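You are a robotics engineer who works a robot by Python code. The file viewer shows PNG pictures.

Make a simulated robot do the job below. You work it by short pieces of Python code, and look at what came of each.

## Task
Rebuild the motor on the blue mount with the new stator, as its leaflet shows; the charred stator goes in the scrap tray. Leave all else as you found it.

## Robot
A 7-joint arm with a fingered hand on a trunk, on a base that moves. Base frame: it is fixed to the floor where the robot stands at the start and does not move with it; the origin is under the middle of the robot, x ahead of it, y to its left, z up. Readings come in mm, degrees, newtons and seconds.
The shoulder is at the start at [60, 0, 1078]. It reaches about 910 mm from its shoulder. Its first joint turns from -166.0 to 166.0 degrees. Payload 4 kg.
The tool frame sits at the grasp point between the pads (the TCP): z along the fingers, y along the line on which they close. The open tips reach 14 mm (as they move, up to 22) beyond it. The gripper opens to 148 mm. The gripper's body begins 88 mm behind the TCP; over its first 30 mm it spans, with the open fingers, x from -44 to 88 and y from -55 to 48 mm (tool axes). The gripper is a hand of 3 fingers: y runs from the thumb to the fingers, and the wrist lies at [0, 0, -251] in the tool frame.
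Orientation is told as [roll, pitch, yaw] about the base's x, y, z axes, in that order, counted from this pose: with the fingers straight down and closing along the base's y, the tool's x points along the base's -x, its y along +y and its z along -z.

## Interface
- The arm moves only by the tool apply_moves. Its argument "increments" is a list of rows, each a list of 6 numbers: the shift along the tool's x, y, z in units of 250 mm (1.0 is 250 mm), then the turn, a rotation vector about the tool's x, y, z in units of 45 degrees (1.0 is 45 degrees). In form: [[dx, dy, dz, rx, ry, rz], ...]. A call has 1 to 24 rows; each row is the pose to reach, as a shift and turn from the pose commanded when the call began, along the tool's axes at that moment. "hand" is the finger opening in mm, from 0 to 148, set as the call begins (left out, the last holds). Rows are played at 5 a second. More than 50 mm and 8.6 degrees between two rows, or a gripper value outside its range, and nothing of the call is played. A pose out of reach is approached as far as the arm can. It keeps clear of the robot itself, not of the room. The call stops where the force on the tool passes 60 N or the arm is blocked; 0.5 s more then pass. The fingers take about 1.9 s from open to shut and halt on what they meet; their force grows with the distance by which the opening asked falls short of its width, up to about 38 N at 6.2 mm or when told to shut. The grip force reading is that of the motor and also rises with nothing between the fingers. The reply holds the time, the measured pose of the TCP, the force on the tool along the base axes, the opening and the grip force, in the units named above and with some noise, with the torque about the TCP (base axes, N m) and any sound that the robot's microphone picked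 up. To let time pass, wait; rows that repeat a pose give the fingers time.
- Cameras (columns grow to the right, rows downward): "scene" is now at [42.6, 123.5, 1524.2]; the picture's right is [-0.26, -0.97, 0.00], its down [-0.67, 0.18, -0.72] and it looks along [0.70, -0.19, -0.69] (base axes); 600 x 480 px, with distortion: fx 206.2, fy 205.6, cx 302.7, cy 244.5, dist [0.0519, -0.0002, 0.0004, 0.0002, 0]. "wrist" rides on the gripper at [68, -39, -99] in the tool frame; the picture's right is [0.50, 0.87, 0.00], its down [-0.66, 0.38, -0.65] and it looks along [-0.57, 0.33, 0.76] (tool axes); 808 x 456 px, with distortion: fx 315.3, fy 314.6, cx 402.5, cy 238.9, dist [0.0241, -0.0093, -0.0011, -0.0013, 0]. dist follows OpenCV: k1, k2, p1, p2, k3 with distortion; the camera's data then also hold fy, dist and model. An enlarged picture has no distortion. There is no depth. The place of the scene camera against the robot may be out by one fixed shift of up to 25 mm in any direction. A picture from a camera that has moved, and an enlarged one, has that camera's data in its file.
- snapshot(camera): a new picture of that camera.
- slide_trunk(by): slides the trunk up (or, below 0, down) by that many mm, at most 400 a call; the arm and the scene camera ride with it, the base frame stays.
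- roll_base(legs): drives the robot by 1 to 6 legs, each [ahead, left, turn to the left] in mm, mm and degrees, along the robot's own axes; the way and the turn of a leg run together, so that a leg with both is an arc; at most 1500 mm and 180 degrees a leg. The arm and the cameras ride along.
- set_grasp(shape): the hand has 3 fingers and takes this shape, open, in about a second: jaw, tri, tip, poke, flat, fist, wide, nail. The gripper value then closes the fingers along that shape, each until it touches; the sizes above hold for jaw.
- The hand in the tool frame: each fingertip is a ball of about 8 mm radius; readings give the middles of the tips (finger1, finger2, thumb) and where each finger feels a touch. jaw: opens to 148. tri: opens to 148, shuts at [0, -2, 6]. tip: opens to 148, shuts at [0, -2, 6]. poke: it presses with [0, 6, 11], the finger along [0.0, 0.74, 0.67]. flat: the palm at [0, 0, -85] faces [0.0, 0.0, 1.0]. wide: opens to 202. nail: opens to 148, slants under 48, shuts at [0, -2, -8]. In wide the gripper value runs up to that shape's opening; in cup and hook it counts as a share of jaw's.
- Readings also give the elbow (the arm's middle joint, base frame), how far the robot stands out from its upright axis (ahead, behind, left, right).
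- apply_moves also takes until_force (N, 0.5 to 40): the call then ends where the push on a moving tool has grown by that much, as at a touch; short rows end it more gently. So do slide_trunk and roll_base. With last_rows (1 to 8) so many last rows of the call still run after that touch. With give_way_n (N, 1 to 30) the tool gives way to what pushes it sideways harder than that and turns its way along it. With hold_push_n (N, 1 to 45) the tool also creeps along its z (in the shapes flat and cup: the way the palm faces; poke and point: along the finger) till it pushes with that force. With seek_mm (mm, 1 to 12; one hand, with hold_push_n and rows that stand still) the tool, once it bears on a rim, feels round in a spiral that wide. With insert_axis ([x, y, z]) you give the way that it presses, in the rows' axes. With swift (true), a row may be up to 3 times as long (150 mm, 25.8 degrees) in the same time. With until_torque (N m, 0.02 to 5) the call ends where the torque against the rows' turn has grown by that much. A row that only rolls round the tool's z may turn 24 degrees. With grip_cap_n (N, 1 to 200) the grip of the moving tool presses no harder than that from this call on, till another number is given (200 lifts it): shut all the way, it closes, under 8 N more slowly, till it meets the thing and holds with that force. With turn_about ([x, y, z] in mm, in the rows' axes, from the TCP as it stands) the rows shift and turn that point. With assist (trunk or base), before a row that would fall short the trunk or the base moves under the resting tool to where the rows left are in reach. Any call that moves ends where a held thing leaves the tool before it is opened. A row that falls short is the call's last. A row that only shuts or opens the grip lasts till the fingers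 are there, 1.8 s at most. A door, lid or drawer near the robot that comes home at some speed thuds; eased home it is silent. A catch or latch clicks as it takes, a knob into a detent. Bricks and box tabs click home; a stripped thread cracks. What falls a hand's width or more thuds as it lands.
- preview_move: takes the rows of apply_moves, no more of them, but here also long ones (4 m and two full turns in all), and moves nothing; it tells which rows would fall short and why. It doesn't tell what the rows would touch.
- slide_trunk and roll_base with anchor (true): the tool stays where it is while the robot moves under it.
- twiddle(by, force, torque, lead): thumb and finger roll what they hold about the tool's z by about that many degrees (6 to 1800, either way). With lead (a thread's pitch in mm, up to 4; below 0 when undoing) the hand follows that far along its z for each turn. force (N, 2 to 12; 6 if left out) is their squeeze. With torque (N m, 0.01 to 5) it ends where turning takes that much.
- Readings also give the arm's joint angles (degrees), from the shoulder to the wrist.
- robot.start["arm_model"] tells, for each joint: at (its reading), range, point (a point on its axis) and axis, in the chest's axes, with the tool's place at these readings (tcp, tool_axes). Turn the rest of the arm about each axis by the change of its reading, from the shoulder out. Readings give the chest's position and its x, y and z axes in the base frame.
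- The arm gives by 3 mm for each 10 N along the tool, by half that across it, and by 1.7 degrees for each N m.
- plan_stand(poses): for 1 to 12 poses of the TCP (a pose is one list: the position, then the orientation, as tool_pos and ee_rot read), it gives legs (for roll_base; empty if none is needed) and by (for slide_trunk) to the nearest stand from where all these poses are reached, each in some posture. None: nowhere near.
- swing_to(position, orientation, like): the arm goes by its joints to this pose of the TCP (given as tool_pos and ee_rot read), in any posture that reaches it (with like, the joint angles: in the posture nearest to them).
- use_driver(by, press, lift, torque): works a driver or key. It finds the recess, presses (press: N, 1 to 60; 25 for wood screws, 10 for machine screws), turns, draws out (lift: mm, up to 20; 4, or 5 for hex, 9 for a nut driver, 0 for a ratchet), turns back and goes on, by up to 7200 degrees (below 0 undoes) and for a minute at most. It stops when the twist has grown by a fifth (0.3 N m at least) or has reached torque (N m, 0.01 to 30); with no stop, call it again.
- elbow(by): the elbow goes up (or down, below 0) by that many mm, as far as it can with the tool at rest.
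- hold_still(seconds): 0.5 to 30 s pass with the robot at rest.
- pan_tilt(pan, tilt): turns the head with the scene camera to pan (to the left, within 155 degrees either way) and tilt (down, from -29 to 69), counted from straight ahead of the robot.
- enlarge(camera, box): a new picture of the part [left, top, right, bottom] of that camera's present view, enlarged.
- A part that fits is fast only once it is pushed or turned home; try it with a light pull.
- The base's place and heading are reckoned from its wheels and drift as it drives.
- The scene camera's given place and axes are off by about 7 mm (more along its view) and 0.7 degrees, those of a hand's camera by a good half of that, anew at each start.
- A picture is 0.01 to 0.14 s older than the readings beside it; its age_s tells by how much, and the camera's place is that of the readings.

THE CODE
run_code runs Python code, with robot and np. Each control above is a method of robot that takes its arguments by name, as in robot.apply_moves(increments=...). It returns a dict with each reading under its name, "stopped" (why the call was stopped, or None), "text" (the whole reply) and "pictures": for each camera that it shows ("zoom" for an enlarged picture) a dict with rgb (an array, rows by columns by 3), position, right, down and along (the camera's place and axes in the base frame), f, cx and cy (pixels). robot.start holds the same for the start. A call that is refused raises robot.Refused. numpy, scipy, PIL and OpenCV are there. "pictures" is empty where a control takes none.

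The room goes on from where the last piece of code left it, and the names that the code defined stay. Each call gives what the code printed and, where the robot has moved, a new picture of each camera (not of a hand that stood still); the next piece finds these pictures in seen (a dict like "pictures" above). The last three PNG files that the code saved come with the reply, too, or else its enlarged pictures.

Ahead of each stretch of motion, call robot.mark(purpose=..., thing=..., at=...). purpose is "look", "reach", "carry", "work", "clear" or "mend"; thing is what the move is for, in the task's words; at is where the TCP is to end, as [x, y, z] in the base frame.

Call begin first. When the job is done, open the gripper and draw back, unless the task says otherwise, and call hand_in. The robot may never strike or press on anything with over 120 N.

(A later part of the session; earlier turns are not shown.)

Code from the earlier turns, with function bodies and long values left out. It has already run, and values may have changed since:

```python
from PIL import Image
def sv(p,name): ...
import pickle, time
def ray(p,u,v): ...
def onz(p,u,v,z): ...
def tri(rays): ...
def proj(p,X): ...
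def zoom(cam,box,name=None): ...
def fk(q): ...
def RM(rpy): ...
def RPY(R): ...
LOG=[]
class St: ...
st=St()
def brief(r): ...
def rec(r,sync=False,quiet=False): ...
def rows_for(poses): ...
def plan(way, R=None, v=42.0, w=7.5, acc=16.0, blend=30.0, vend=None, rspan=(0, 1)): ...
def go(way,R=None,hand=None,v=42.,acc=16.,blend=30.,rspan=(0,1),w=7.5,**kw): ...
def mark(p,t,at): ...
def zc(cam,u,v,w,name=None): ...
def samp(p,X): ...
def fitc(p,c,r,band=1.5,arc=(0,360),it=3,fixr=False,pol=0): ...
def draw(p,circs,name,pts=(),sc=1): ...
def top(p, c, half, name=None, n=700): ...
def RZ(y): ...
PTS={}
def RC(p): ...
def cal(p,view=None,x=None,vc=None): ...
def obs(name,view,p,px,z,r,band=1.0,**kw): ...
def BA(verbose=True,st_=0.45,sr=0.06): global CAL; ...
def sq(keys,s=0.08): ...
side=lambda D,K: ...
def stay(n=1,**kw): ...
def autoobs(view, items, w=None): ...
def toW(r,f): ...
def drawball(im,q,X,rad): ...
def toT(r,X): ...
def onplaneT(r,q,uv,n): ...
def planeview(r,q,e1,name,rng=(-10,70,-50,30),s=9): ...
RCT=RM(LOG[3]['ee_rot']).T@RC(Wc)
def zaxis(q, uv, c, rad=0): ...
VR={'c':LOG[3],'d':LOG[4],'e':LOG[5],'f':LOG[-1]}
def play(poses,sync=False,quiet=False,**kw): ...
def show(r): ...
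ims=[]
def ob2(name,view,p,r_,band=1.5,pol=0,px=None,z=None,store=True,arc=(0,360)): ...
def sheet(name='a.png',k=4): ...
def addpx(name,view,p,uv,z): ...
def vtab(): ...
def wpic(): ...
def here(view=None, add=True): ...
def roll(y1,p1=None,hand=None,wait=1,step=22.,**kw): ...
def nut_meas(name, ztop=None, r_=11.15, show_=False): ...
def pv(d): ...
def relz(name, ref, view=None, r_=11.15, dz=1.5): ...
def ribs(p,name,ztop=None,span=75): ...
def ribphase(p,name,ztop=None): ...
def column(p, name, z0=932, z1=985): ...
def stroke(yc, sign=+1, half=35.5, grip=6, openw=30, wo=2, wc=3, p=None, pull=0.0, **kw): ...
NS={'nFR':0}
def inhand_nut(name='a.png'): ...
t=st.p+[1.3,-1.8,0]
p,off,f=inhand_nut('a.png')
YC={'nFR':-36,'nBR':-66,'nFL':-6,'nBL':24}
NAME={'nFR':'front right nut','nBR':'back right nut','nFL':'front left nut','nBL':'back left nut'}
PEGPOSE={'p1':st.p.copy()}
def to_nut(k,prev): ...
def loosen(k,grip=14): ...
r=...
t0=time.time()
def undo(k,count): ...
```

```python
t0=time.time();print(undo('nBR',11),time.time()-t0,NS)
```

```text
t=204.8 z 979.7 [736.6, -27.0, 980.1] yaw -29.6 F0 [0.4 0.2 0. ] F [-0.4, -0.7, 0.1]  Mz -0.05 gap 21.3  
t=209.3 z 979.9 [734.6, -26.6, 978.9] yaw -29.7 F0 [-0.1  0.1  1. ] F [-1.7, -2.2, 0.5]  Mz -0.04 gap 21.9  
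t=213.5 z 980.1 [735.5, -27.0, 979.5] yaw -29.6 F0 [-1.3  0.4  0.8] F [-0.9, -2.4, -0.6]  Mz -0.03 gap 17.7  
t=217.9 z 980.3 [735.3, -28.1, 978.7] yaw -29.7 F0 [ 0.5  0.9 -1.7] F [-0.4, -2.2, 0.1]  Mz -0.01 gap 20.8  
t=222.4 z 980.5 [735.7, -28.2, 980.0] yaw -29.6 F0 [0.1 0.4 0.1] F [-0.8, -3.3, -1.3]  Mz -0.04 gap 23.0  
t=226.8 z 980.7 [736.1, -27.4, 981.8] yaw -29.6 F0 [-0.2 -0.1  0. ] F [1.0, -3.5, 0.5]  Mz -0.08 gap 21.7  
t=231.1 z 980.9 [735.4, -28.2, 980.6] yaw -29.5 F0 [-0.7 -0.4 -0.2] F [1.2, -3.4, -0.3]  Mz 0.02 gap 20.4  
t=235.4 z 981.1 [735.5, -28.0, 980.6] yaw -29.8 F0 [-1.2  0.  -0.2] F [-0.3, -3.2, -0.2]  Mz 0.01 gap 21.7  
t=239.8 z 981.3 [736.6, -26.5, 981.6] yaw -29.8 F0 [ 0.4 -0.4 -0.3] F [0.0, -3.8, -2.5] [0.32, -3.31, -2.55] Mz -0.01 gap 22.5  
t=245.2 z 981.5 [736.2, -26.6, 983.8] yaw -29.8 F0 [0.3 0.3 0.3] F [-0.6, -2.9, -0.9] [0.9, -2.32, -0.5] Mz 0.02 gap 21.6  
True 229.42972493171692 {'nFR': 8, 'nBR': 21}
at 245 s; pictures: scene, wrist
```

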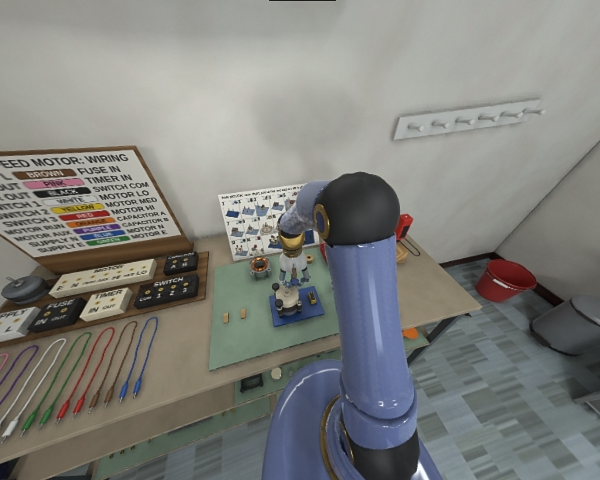

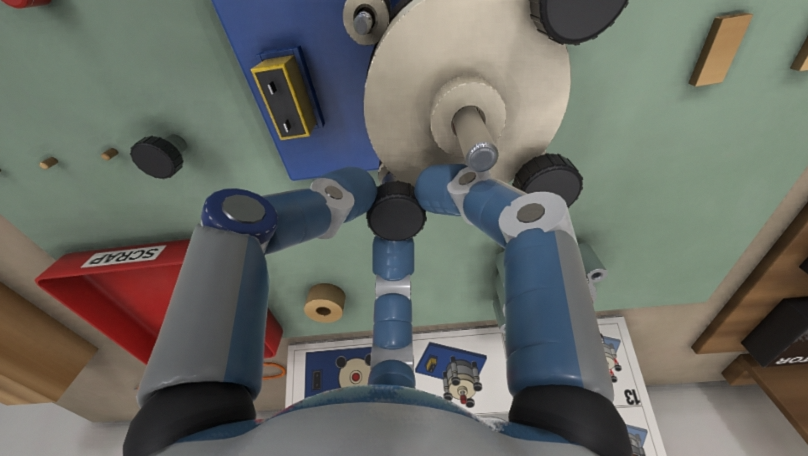

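```python
def to_peg(k,pk):
    pg=PTS[pk];mark('carry',NAME[k],[pg[0],pg[1],899]);p=st.p.copy()
    r=go(p+[0,0,12],v=6,acc=5,until_force=4)
    if r['stopped']: return r
    h=1018 if k in('nFR','nBR') else 1045
    way=[[p[0],p[1],h],[(p[0]+pg[0])/2,-100,h],[pg[0]+.5,pg[1]-2,975],[pg[0]+.5,pg[1]-2,921]]
    r=go(way,RZ(-21),blend=35,rspan=(.1,.9))
    return r
def peg_align(pk,name='b.png'):
    p,off,f=inhand_nut(None);T=here();X=T+off
    q=cal(p);o=q['position'];X1=o+(X-o)*(T[2]-1.0-o[2])/(X[2]-o[2]);X=(X+X1)/2
    p2=zc('wrist',394,180,135);q2=cal(p2)
    draw(q2,[(X-[0,0,32],6.2),(PTS[pk],1.7),(PTS[pk]-[0,0,10],2.6)],name)
    print('nut',X,'off',X-T,'r',f['r'],f['inl'],'peg',PTS[pk]);return PTS[pk][:2]-X[:2]
r=to_peg('nBR','p2');d=peg_align('p2');print(d)
```

```text
t=246.4 pos=[736.1, -26.8, 995.7] rot=[0.3, 0.2, -29.9] F=[0.7, -0.8, -0.3] M=[0.02, 0.02, 0.02] gap=21.5 gf=5.7 cmd [734.76 -27.04 995.5 ]
   > touch: [[11.5, 7.7, 6.0], [-10.8, 7.8, 5.3], [-0.7, -10.5, 6.4]]
t=248.9 pos=[761.1, -238.4, 921.1] rot=[-0.3, 0.1, -20.9] F=[0.9, 0.7, -0.5] M=[0.04, -0.06, 0.03] gap=22.4 gf=6.1 cmd [ 760.6  -238.62  921.  ]
   > touch: [[11.8, 7.0, 5.1], [-12.3, 7.7, 5.8], [0.0, -10.7, 5.1]]
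nut [ 759.46 -236.03  920.14] off [-1.17  2.16 -0.63] r 11.225752193830862 103 peg [ 760.1  -236.62  876.19]
[ 0.64 -0.59]
at 249 s; pictures: scene, wrist, b.png
```

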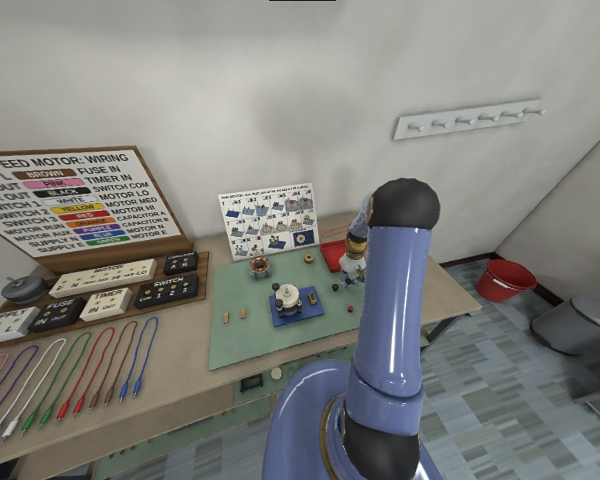

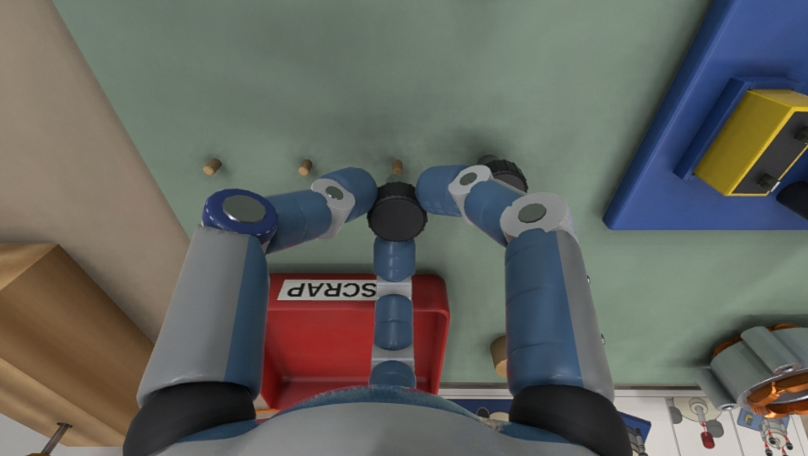

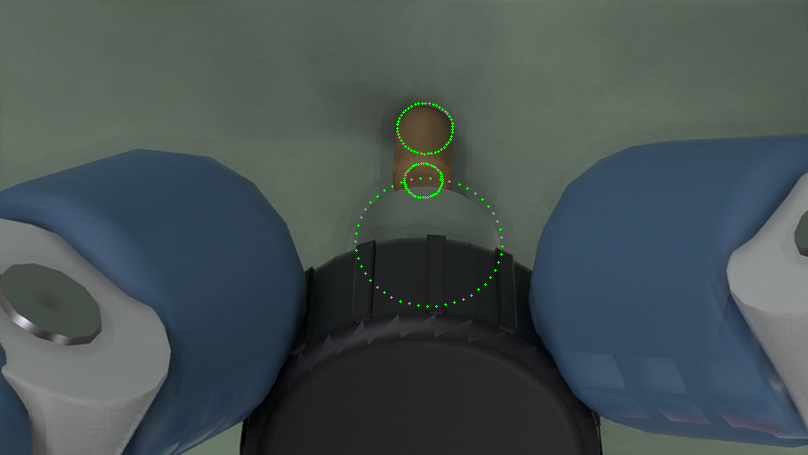

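```python
def on_peg(pk,d):
    t=st.p+[d[0],d[1],0]
    r=go([[t[0],t[1],914],[t[0],t[1],896]],v=4,acc=4,until_force=2.5,blend=3);PEGPOSE[pk]=st.p.copy()
    ok=bool(r['stopped']) and st.p[2]<901.5;print('seated',ok);return ok
if on_peg('p2',[0.3,-0.5]):
    r=to_nut('nBL','nBR')
    if not r['stopped']: r=loosen('nBL')
```

```text
t=251.1 pos=[761.9, -238.6, 899.0] rot=[-0.3, 0.1, -20.9] F=[-0.8, -0.6, 1.3] M=[0.0, -0.02, 0.0] gap=22.4 gf=6.1 cmd [ 760.9  -239.12  899.  ]
   > touch: [[12.3, 7.4, 4.4], [-12.4, 8.1, 6.0], [0.4, -10.6, 5.5]] | stopped in row 8: the force on the tool changed by as much as was asked; the commanded pose now lies on the row's line, as far along as the tool got
seated True
t=255.2 pos=[724.2, 40.0, 999.5] rot=[-0.1, 0.1, -5.8] F=[0.8, 0.2, 0.0] M=[0.0, 0.0, -0.03] gap=35.5 gf=0.0 cmd [ 724.04   39.83 1000.  ]
t=256.7 pos=[724.9, 40.2, 978.5] rot=[-0.1, 0.0, -5.8] F=[0.1, -1.0, 1.2] M=[0.01, 0.01, 0.03] gap=35.5 gf=0.0 cmd [724.04  39.83 979.  ]
[724.4   41.42 978.53]
t=259.4 pos=[724.6, 39.6, 980.2] rot=[-0.2, 0.0, 54.2] F=[0.6, -1.2, 0.5] M=[0.01, -0.06, -0.04] gap=22.2 gf=9.9 cmd [724.04  39.83 979.  ]
   > touch: [[9.9, 4.8, 6.4], [-12.0, 6.7, 6.4], [0.6, -14.1, 5.9]]
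rib phase 19.2 7.6
at 259 s; pictures: scene, wrist, a.png
```

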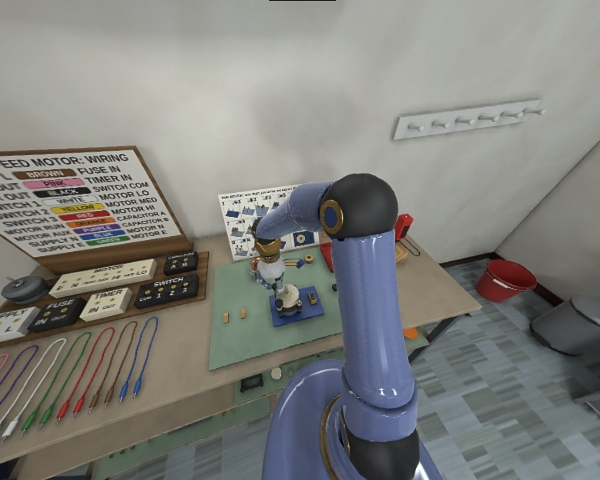

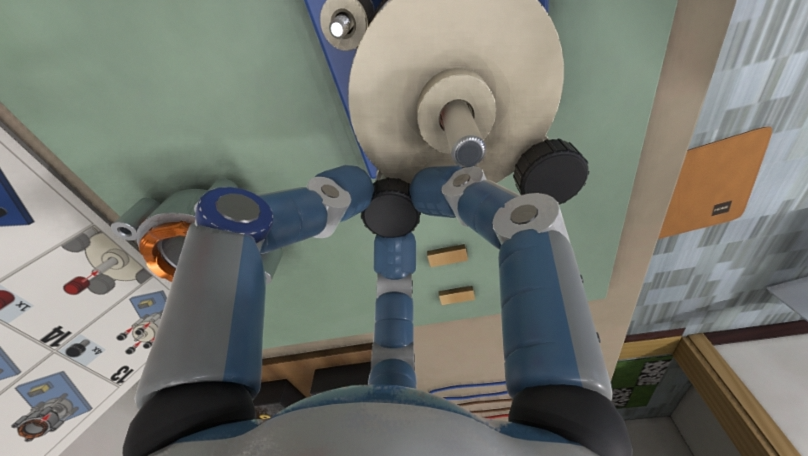

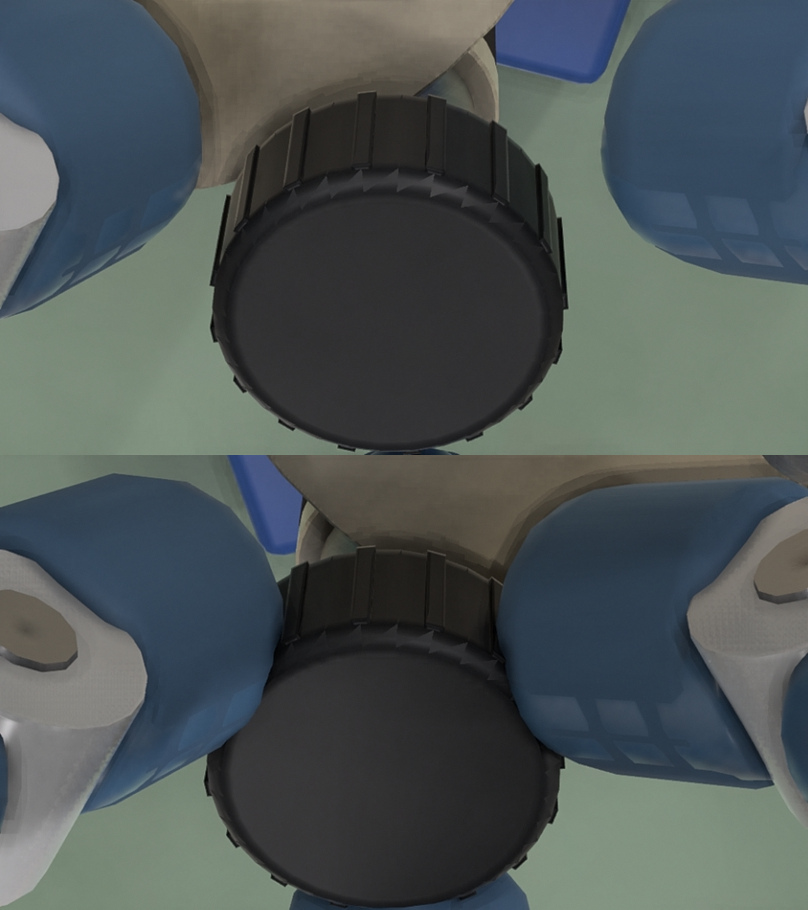

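```python
VR['k']=LOG[-1];BLK_k=zc('wrist',450,275,135);ST2=zc('wrist',345,35,135)
st.p=st.p+[0.2,0.9,0]
t0=time.time();print(undo('nBL',11),time.time()-t0,st.last['elbow'])
```

```text
t=263.8 z 979.0 [726.1, 39.4, 978.5] yaw 58.2 F0 [0.9 0.  0. ] F [1.7, -0.7, 0.0]  Mz -0.03 gap 18.4  
t=268.4 z 979.0 [724.3, 38.3, 980.9] yaw 58.5 F0 [-0.2  0.6 -0.4] F [2.0, -1.6, 0.3]  Mz -0.05 gap 23.2  
t=272.8 z 979.0 [724.4, 38.8, 979.5] yaw 58.6 F0 [ 1.1  0.4 -0.4] F [2.8, -0.6, 0.6]  Mz -0.06 gap 22.4  
t=277.2 z 979.0 [724.0, 38.1, 980.3] yaw 60.4 F0 [ 0.2 -0.3  0. ] F [2.8, -0.8, 0.4]  Mz -0.01 gap 19.1  
t=281.5 z 979.0 [723.7, 38.2, 980.1] yaw 60.5 F0 [-0.5  0.1 -0.5] F [1.5, -3.1, 0.8]  Mz -0.02 gap 17.7  
t=285.7 z 979.0 [724.7, 39.8, 978.8] yaw 60.4 F0 [ 0.7 -0.1 -0.4] F [3.3, -1.0, 1.1]  Mz -0.05 gap 20.3  
t=289.9 z 979.0 [724.9, 38.5, 980.2] yaw 60.4 F0 [-0.5 -0.1  0.1] F [3.4, -1.3, 0.1]  Mz -0.02 gap 22.3  
t=294.3 z 979.0 [725.3, 39.4, 980.2] yaw 60.2 F0 [-0.1 -1.  -0.4] F [3.2, -1.8, -0.1]  Mz -0.03 gap 21.0  
t=299.0 z 979.2 [724.8, 38.2, 980.5] yaw 60.5 F0 [-0.3  0.   0. ] F [1.0, -2.4, 0.8]  Mz -0.05 gap 22.5  
t=303.0 z 979.4 [723.9, 39.9, 980.4] yaw 60.2 F0 [ 0.3 -1.1  0.2] F [2.8, -1.6, 0.8]  Mz -0.04 gap 21.6  
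t=307.0 z 979.5 [724.3, 37.9, 979.0] yaw 60.3 F0 [-0.1 -0.9  1.5] F [3.4, -1.9, 0.3]  Mz 0.01 gap 19.4  
False 288.1065514087677 [507.2, -113.7, 1424.1]
at 307 s; pictures: scene, wrist, 322_zoom.png, 323_zoom.png
```

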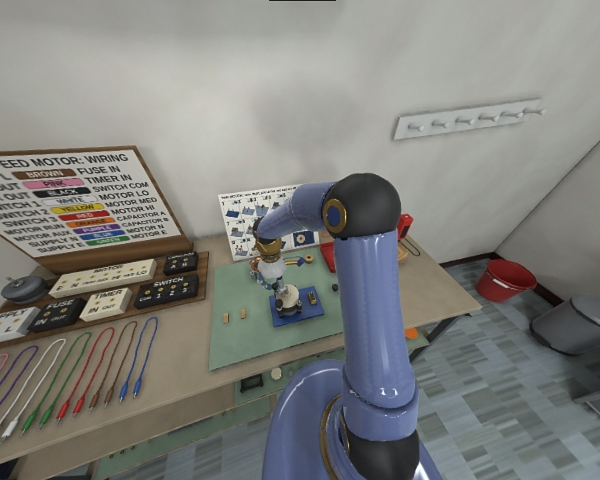

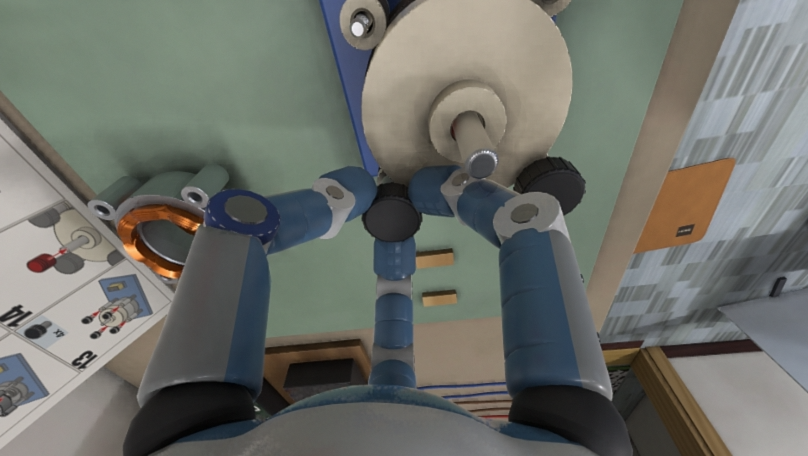

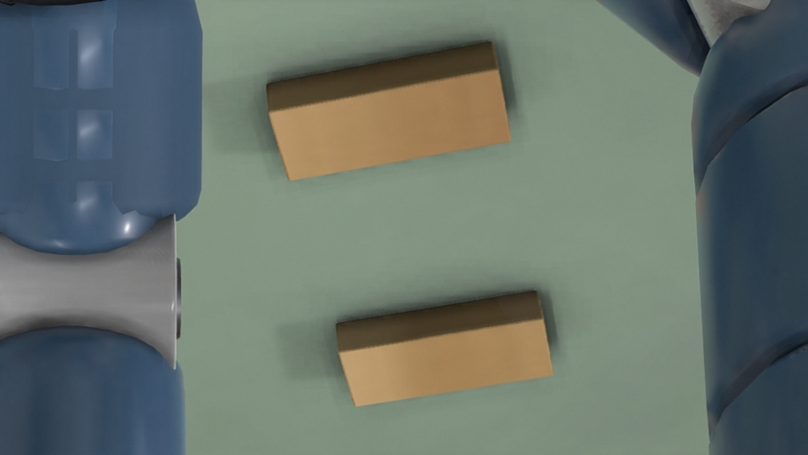

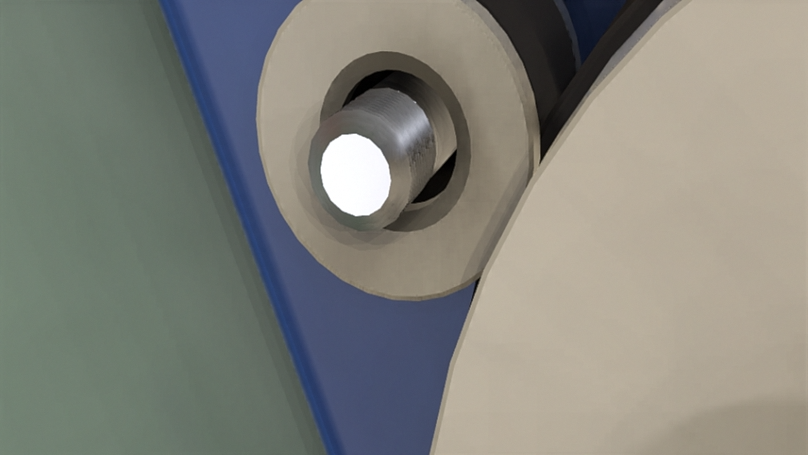

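```python
t0=time.time();ok=(not st.last['stopped']) and undo('nBL',12);print(ok,time.time()-t0,NS)
if ok:
    r=to_peg('nBL','p3')
    if not r['stopped']: d=peg_align('p3');print(d)
```

```text
t=311.6 z 979.7 [724.1, 39.1, 981.1] yaw 60.3 F0 [-0.2  0.7 -0.1] F [2.5, -3.1, 0.5]  Mz -0.06 gap 23.1  
t=315.7 z 979.9 [724.2, 39.1, 979.6] yaw 60.1 F0 [-0.3  0.3 -0.8] F [0.7, -4.0, 1.1]  Mz 0.01 gap 20.9  
t=320.3 z 980.1 [724.8, 39.6, 983.3] yaw 60.3 F0 [-0.9 -0.6 -0.6] F [2.4, -1.8, 1.2]  Mz -0.04 gap 22.5  
t=324.7 z 980.3 [724.5, 38.0, 980.7] yaw 60.2 F0 [-0.2 -1.7  0.2] F [3.4, -1.4, 0.3]  Mz -0.04 gap 20.9  
t=329.3 z 980.5 [725.6, 38.8, 981.9] yaw 60.3 F0 [-0.2 -0.4 -0.1] F [2.6, -0.6, 0.3]  Mz -0.01 gap 22.7  
t=333.3 z 980.7 [724.3, 38.9, 982.5] yaw 60.3 F0 [-0.6 -0.1  0.7] F [3.2, 0.5, -0.2]  Mz -0.08 gap 20.8  
t=337.8 z 980.9 [723.8, 38.5, 981.0] yaw 60.3 F0 [ 0.1 -0.5  0.3] F [2.8, -3.6, 0.4]  Mz -0.06 gap 20.3  
t=342.4 z 981.1 [725.1, 38.0, 982.7] yaw 60.4 F0 [-0.5 -0.1  0.9] F [1.8, -3.6, 0.2]  Mz -0.01 gap 22.9  
t=347.1 z 981.3 [723.1, 39.4, 984.3] yaw 60.2 F0 [ 0.4  0.5 -0.2] F [1.1, -2.1, -0.5] [1.61, -1.23, 0.0] Mz 0.01 gap 21.8  
True 156.9511363506317 {'nFR': 8, 'nBR': 21, 'nBL': 20}
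t=348.4 pos=[723.4, 39.7, 996.1] rot=[0.0, 0.1, 60.2] F=[0.4, -0.5, 0.1] M=[0.0, -0.01, -0.03] gap=22.2 gf=3.8 cmd [724.04  39.83 995.3 ]
   > touch: [[9.7, 7.1, 6.8], [-12.0, 6.9, 5.6], [-1.5, -12.1, 5.7]]
t=352.2 pos=[769.3, -287.8, 921.2] rot=[0.1, 0.3, -20.7] F=[-0.6, 0.4, 0.6] M=[-0.01, 0.01, -0.04] gap=21.8 gf=3.9 cmd [ 768.44 -287.95  921.  ]
   > touch: [[9.9, 6.3, 4.6], [-11.5, 8.3, 5.7], [-0.2, -12.3, 5.6]]
nut [ 769.42 -287.66  921.56] off [-0.42  0.5  -0.59] r 11.235530977089743 69 peg [ 767.94 -285.95  876.21]
[-1.48  1.7 ]
at 352 s; pictures: scene, wrist, b.png
```

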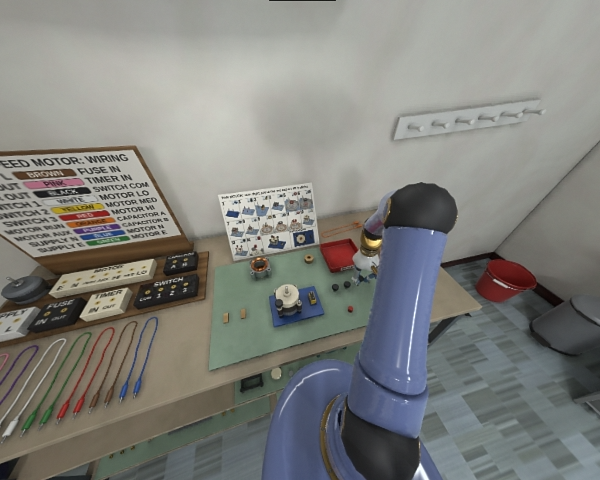

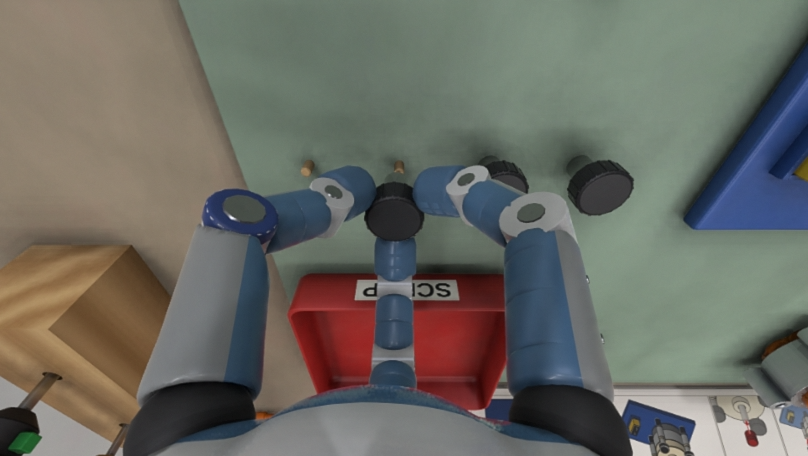

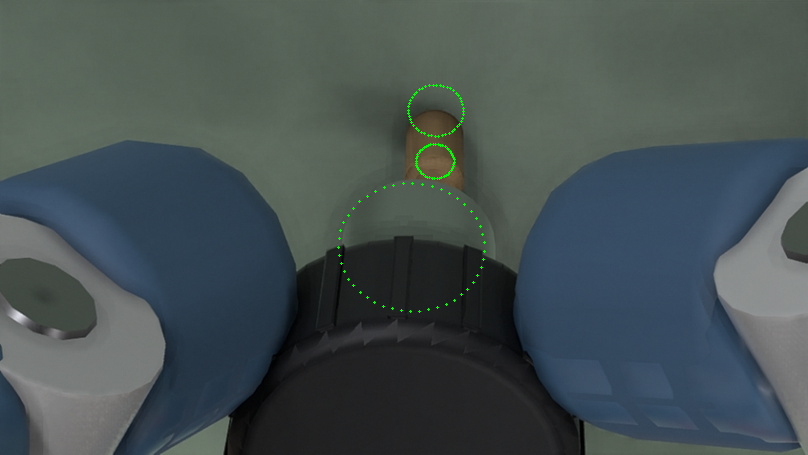

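```python
pp=zc('wrist',394,180,135);q=cal(pp);T=here();print(T,st.last['ee_rot'],RPY(RC(pp)@RCT.T))
e=np.array([np.cos(np.radians(9)),np.sin(np.radians(9)),0])
pc=onz(q,434,110,866.2)+2.7*e; sc=onz(q,419,179,T[2]-33)+6.5*e;print('peg',pc,'shank',sc,pc-sc)
p4=zc('wrist',307,168,135);f=ob2('p4','x',p4,1.8,band=1.0,pol=-1,store=False,px=(401,240));print(PTS['p4']);ims.clear()
draw(cal(p4),[(f['c'],f['r']),(PTS['p4'],1.8)],'a.png');
```

```text
[ 769.85 -288.16  922.14] [0.1, 0.3, -20.7] [  0.     0.44 -20.82]
peg [ 770.6  -285.67  866.2 ] shank [ 769.46 -286.94  889.14] [  1.14   1.26 -22.94]
p4 x [ 777.89 -335.34  876.22] r=2.60 105
[ 775.79 -335.29  876.22]
at 352 s; pictures: a.png
```

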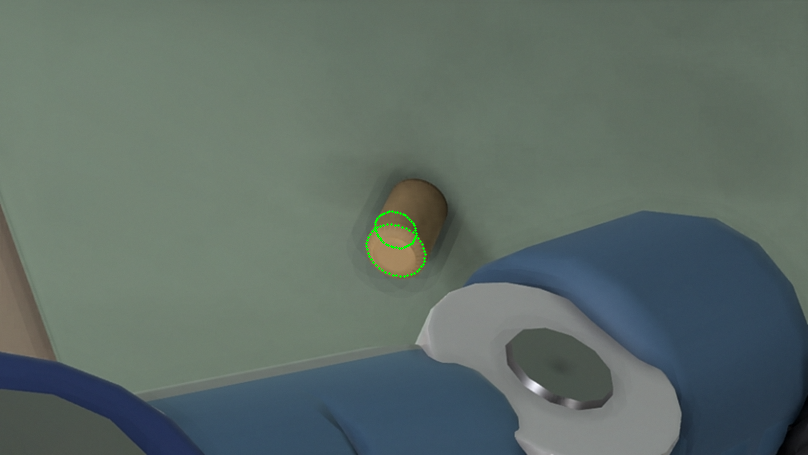

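```python
if on_peg('p3',[0.8,1.3]):
    r=to_nut('nFL','nBL')
    if not r['stopped']: r=loosen('nFL')
```

```text
t=354.4 pos=[770.6, -286.9, 900.0] rot=[0.1, 0.2, -20.7] F=[-0.7, -0.7, 2.2] M=[0.04, 0.01, 0.0] gap=20.5 gf=4.9 cmd [ 769.24 -286.65  900.02]
   > touch: [[10.4, 7.3, 6.3], [-11.7, 7.0, 5.9], [-0.4, -11.5, 5.9]] | stopped in row 8: the force on the tool changed by as much as was asked; the commanded pose now lies on the row's line, as far along as the tool got
seated True
t=359.0 pos=[656.2, 28.5, 1000.3] rot=[0.1, 0.0, -35.7] F=[0.7, -0.3, -0.1] M=[0.03, -0.01, 0.03] gap=35.4 gf=0.0 cmd [ 657.2    29.07 1000.  ]
t=360.7 pos=[657.5, 29.1, 980.3] rot=[0.2, -0.1, -35.7] F=[0.3, -0.6, 0.1] M=[0.02, 0.03, 0.01] gap=35.4 gf=0.0 cmd [657.2   29.07 979.  ]
[656.83  28.96 979.09]
t=363.2 pos=[657.0, 28.4, 981.9] rot=[0.1, -0.4, 24.6] F=[-0.1, -1.3, 10.7] M=[-0.04, 0.0, -0.04] gap=20.6 gf=4.8 cmd [657.2   29.07 979.  ]
   > touch: [[9.9, 6.5, 9.3], [-12.3, 6.7, 9.1], [0.0, -11.9, 5.6]]
rib phase 21.4 23.8
at 363 s; pictures: scene, wrist, a.png
```

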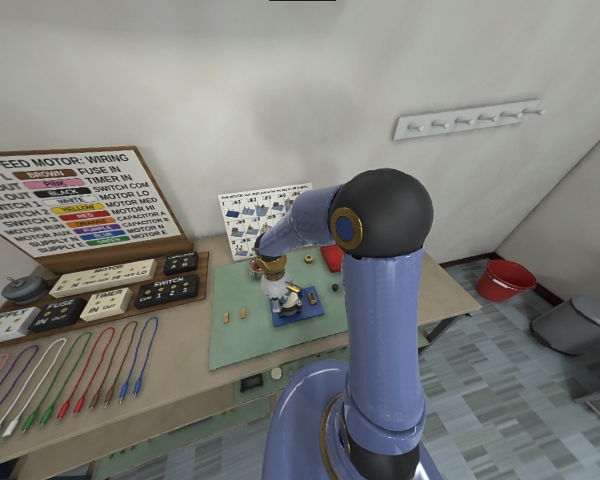

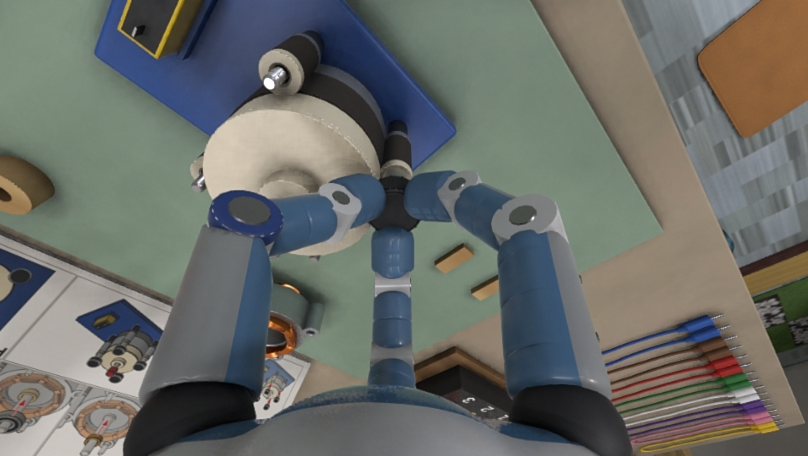

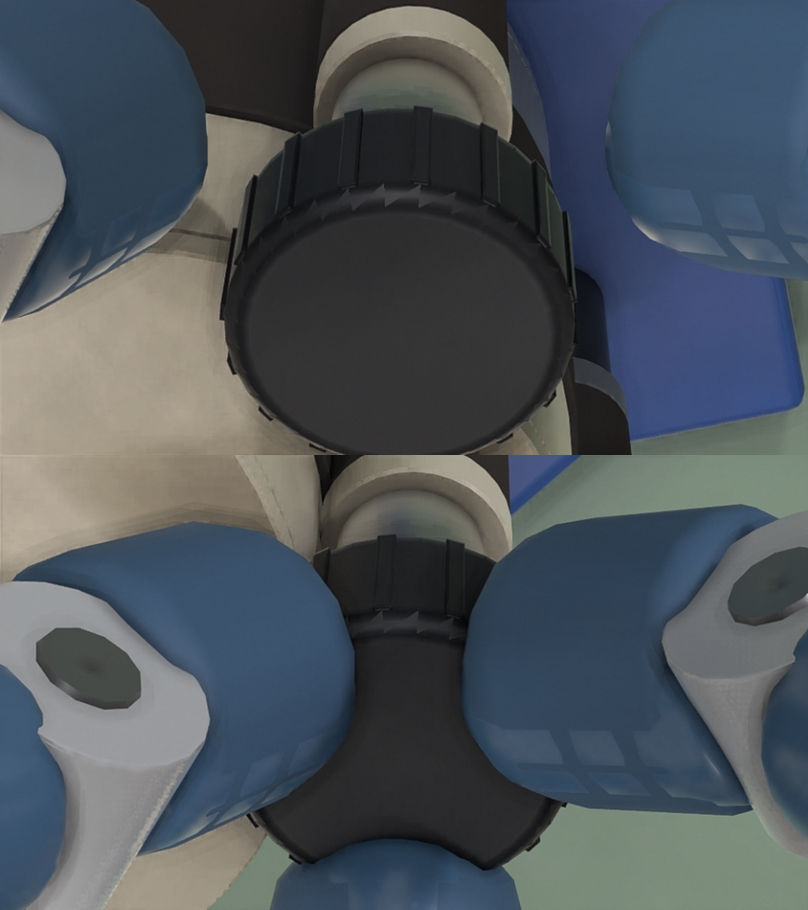

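```python
n=PTS['nFL'];ph0=ribphase(zc('wrist',394,200,135),'nFL')
r=stroke(-6,half=30,p=[n[0],n[1],977],grip=10);print(r['fingertips'],r.get('touch'))
b=zc('wrist',394,200,135,'a.png');print(ph0,ribphase(b,'nFL'));NS['nFL']=1
```

```text
t=368.0 z 977.0 [657.3, 28.1, 978.5] yaw 24.2 F0 [1.2 0.1 3.3] F [-2.0, -5.7, 8.7]  Mz -0.02 gap 17.9  
[[11.7, 5.9, 5.0], [-14.3, 9.2, 4.0], [0.1, -13.5, 6.6]] [[9.9, 4.7, 4.7], [-12.5, 7.6, 4.6], [-0.4, -11.5, 5.7]]
23.4 17.8
at 368 s; pictures: scene, wrist, a.png
```

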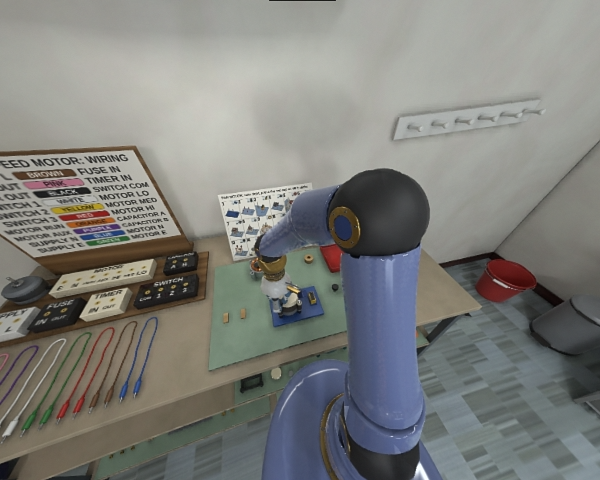

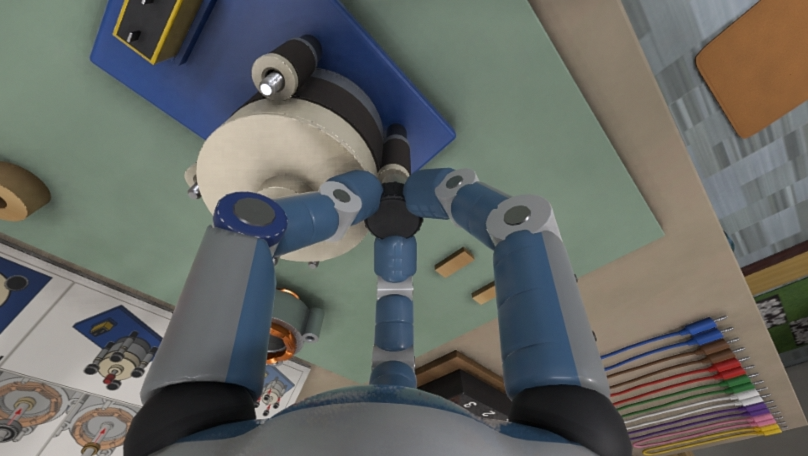

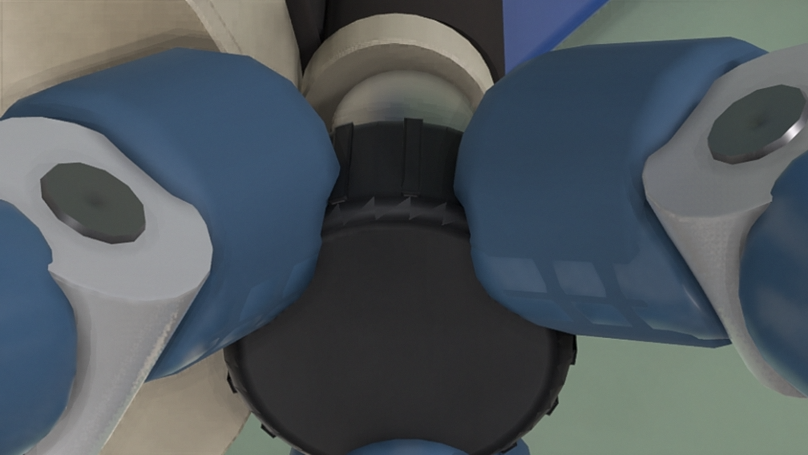

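```python
ph0=ribphase(b,'nFL')
for i in range(2):
    r=stroke(-6,half=30,p=[n[0],n[1],978.8],grip=6);print(r['fingertips'],r.get('touch'))
    b=zc('wrist',394,200,135,'a.png');ph=ribphase(b,'nFL');print(ph0,ph);ph0=ph
NS['nFL']=2
```

```text
t=372.4 z 978.8 [658.2, 28.4, 979.1] yaw 24.5 F0 [-0.2 -0.3  1.2] F [0.6, -1.0, 0.4]  Mz 0.0 gap 18.0  
[[12.8, 6.3, 5.4], [-15.5, 7.8, 5.4], [-0.5, -14.9, 5.3]] [[9.9, 6.0, 4.3], [-12.3, 6.2, 5.8], [-0.4, -13.1, 4.9]]
17.8 19.4
t=376.5 z 978.8 [658.2, 28.5, 979.1] yaw 24.1 F0 [-0.1  0.9  0.2] F [0.3, -0.1, -0.5]  Mz -0.03 gap 17.4  
[[13.0, 7.3, 5.6], [-14.5, 7.6, 5.8], [0.3, -14.1, 4.8]] [[10.3, 4.6, 4.9], [-12.9, 6.0, 5.4], [0.5, -12.9, 5.0]]
19.4 13.6
at 377 s; pictures: scene, wrist, a.png
```

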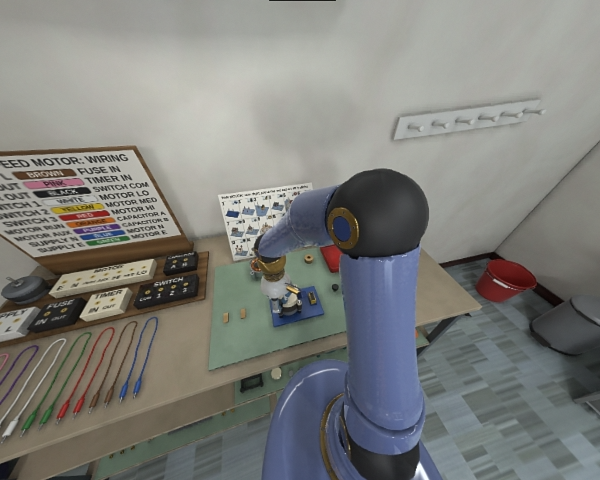

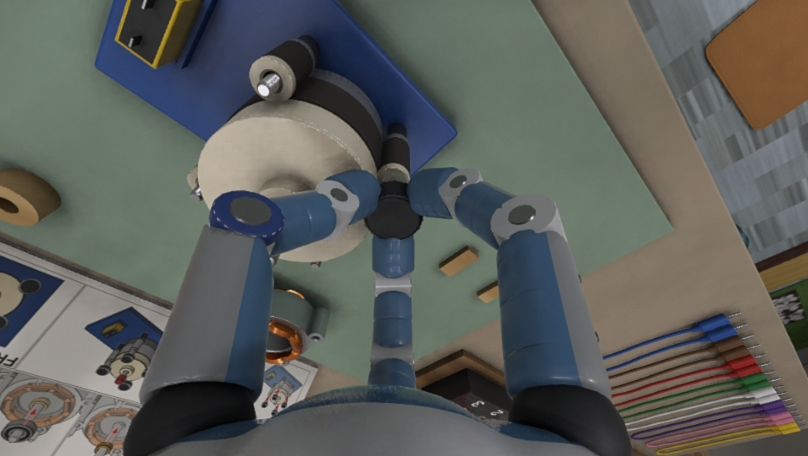

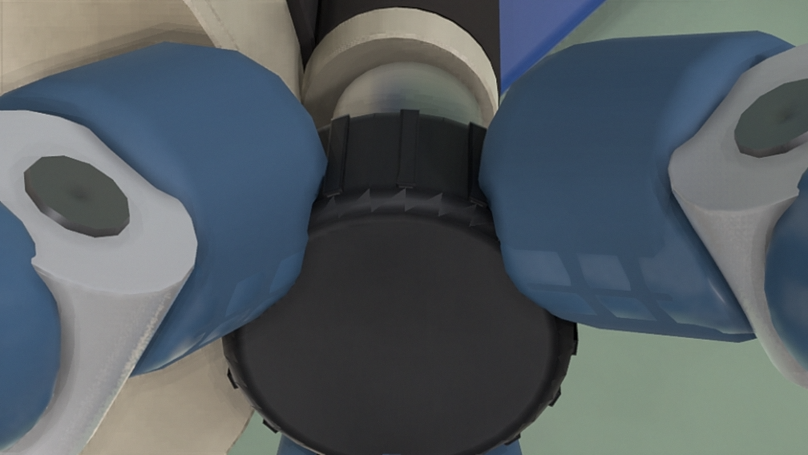

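```python
t0=time.time();print(undo('nFL',10),time.time()-t0,st.last['elbow'],NS);zc('wrist',394,190,135,'a.png');
```

```text
t=380.7 z 979.0 [658.5, 29.6, 979.6] yaw 28.2 F0 [ 0.2 -0.2 -0.4] F [1.3, -2.0, -0.1]  Mz -0.04 gap 23.5  
t=384.7 z 979.0 [657.1, 30.0, 979.4] yaw 30.4 F0 [ 0.4 -0.1 -0.8] F [2.5, -0.4, -0.1]  Mz -0.05 gap 20.9  
t=389.1 z 979.0 [657.3, 28.5, 979.6] yaw 30.4 F0 [ 0.   0.2 -0.8] F [0.4, -0.5, 0.0]  Mz -0.02 gap 21.0  
t=393.5 z 979.0 [658.8, 28.1, 979.1] yaw 30.1 F0 [ 0.  -0.8  0. ] F [0.1, -0.5, 0.2]  Mz -0.02 gap 14.2  
t=397.9 z 979.0 [659.1, 28.5, 978.9] yaw 30.1 F0 [-0.5 -0.1 -0.4] F [2.6, -3.3, -0.2]  Mz -0.03 gap 22.2  
t=402.0 z 979.0 [658.3, 28.0, 978.4] yaw 30.2 F0 [-0.2  0.1  0.1] F [3.3, -0.8, 2.6]  Mz -0.08 gap 14.9  
t=406.6 z 979.2 [657.8, 29.0, 978.6] yaw 30.5 F0 [0.3 1.1 0. ] F [2.7, -0.3, 0.5]  Mz -0.05 gap 21.4  
t=410.7 z 979.4 [657.4, 28.7, 978.6] yaw 30.4 F0 [ 0.3 -0.1  0.5] F [1.0, -3.4, 0.2]  Mz -0.02 gap 14.0  
t=414.9 z 979.5 [657.5, 27.7, 978.2] yaw 30.2 F0 [ 0.6  1.1 -0.2] F [2.3, -0.9, 0.5]  Mz -0.05 gap 16.0  
t=419.4 z 979.7 [657.9, 29.2, 979.6] yaw 30.3 F0 [ 0.  -0.5  0.2] F [2.4, 0.0, 3.3]  Mz 0.0 gap 23.5  
False 336.04072165489197 [462.5, -108.3, 1448.4] {'nFR': 8, 'nBR': 21, 'nBL': 20, 'nFL': 12}
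at 419 s; pictures: scene, wrist, a.png
```

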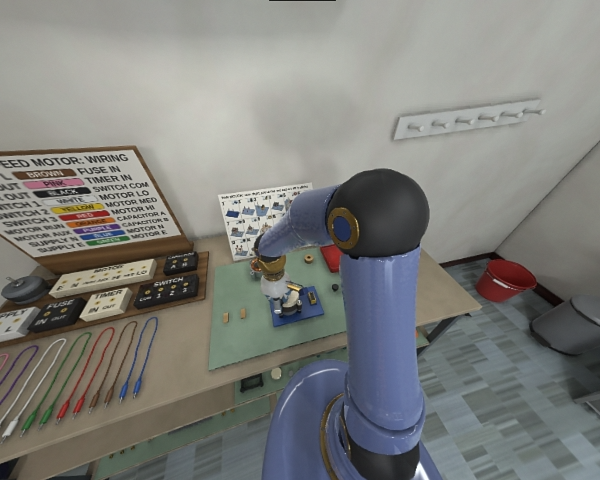

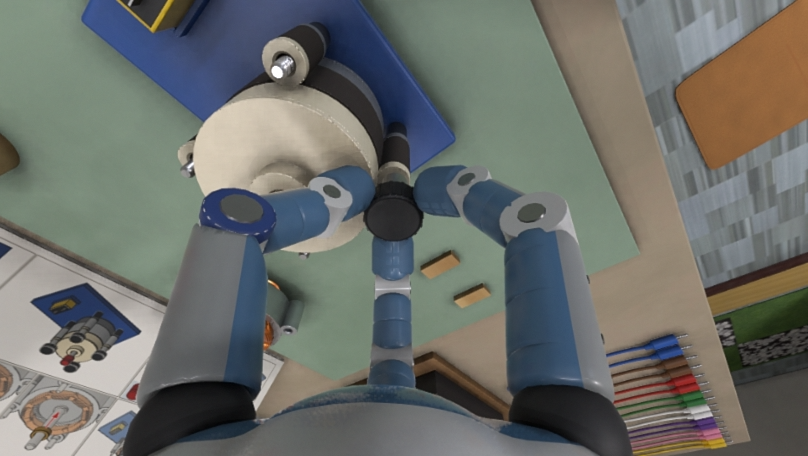

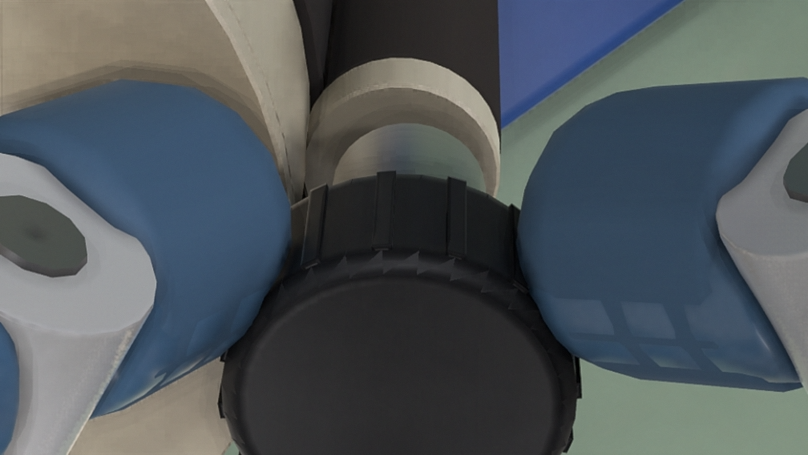

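```python
t0=time.time();ok=(not st.last['stopped']) and undo('nFL',12);print(ok,time.time()-t0,NS)
if ok:
    r=to_peg('nFL','p4')
    if not r['stopped']: d=peg_align('p4');print(d)
```

```text
t=424.7 z 979.9 [658.5, 29.9, 980.4] yaw 30.0 F0 [ 0.  -0.5  0.2] F [-0.5, -2.3, 0.3]  Mz -0.04 gap 24.2  
t=428.8 z 980.1 [658.1, 29.2, 980.1] yaw 30.2 F0 [ 0.4 -0.3 -0.2] F [1.3, -3.3, 0.9]  Mz -0.04 gap 22.0  
t=433.8 z 980.3 [658.1, 28.9, 980.3] yaw 30.2 F0 [ 0.2 -0.5 -0.2] F [3.1, -2.0, -0.8]  Mz -0.05 gap 21.2  
t=438.1 z 980.5 [658.4, 28.7, 981.7] yaw 30.2 F0 [0.3 0.3 0.4] F [3.7, -1.7, -0.7]  Mz -0.05 gap 19.8  
t=443.4 z 980.7 [657.4, 29.0, 981.6] yaw 30.2 F0 [-0.3 -0.1  0.7] F [3.6, -1.7, 1.2]  Mz -0.04 gap 21.2  
t=447.3 z 980.9 [657.9, 29.3, 980.4] yaw 30.4 F0 [1.5 0.3 0.7] F [1.5, -2.6, -0.4]  Mz -0.04 gap 22.0  
t=452.2 z 981.1 [658.9, 28.3, 982.1] yaw 30.2 F0 [0.  0.9 0.3] F [0.7, -1.2, -0.5]  Mz -0.02 gap 22.6  
t=456.5 z 981.3 [658.7, 28.8, 981.9] yaw 30.5 F0 [ 0.   0.4 -0.1] F [3.2, -0.1, -3.7] [2.86, -0.14, -4.46] Mz -0.04 gap 20.2  
t=461.5 z 981.5 [657.6, 29.3, 983.2] yaw 29.8 F0 [-0.3  0.9 -0.5] F [-0.5, -1.3, -0.2] [0.34, -0.21, -0.12] Mz -0.05 gap 23.9  
True 221.74937200546265 {'nFR': 8, 'nBR': 21, 'nBL': 20, 'nFL': 21}
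t=462.7 pos=[656.2, 29.1, 996.0] rot=[-0.1, -0.1, 29.7] F=[0.6, -0.1, -0.2] M=[-0.02, -0.04, -0.03] gap=23.9 gf=4.2 cmd [657.2   29.07 995.5 ]
   > touch: [[11.7, 8.1, 5.1], [-12.5, 6.4, 5.2], [0.8, -11.6, 5.0]]
t=466.1 pos=[777.8, -337.5, 921.0] rot=[-0.1, 0.2, -20.6] F=[0.3, -0.2, -0.5] M=[0.01, 0.02, 0.03] gap=22.2 gf=5.9 cmd [ 776.29 -337.29  921.  ]
   > touch: [[11.4, 6.8, 6.1], [-11.8, 7.3, 5.7], [0.1, -12.0, 6.4]]
nut [ 776.17 -334.62  920.09] off [-1.32  1.91 -0.93] r 11.165107844254672 103 peg [ 775.79 -335.29  876.22]
[-0.39 -0.67]
at 466 s; pictures: scene, wrist, b.png
```

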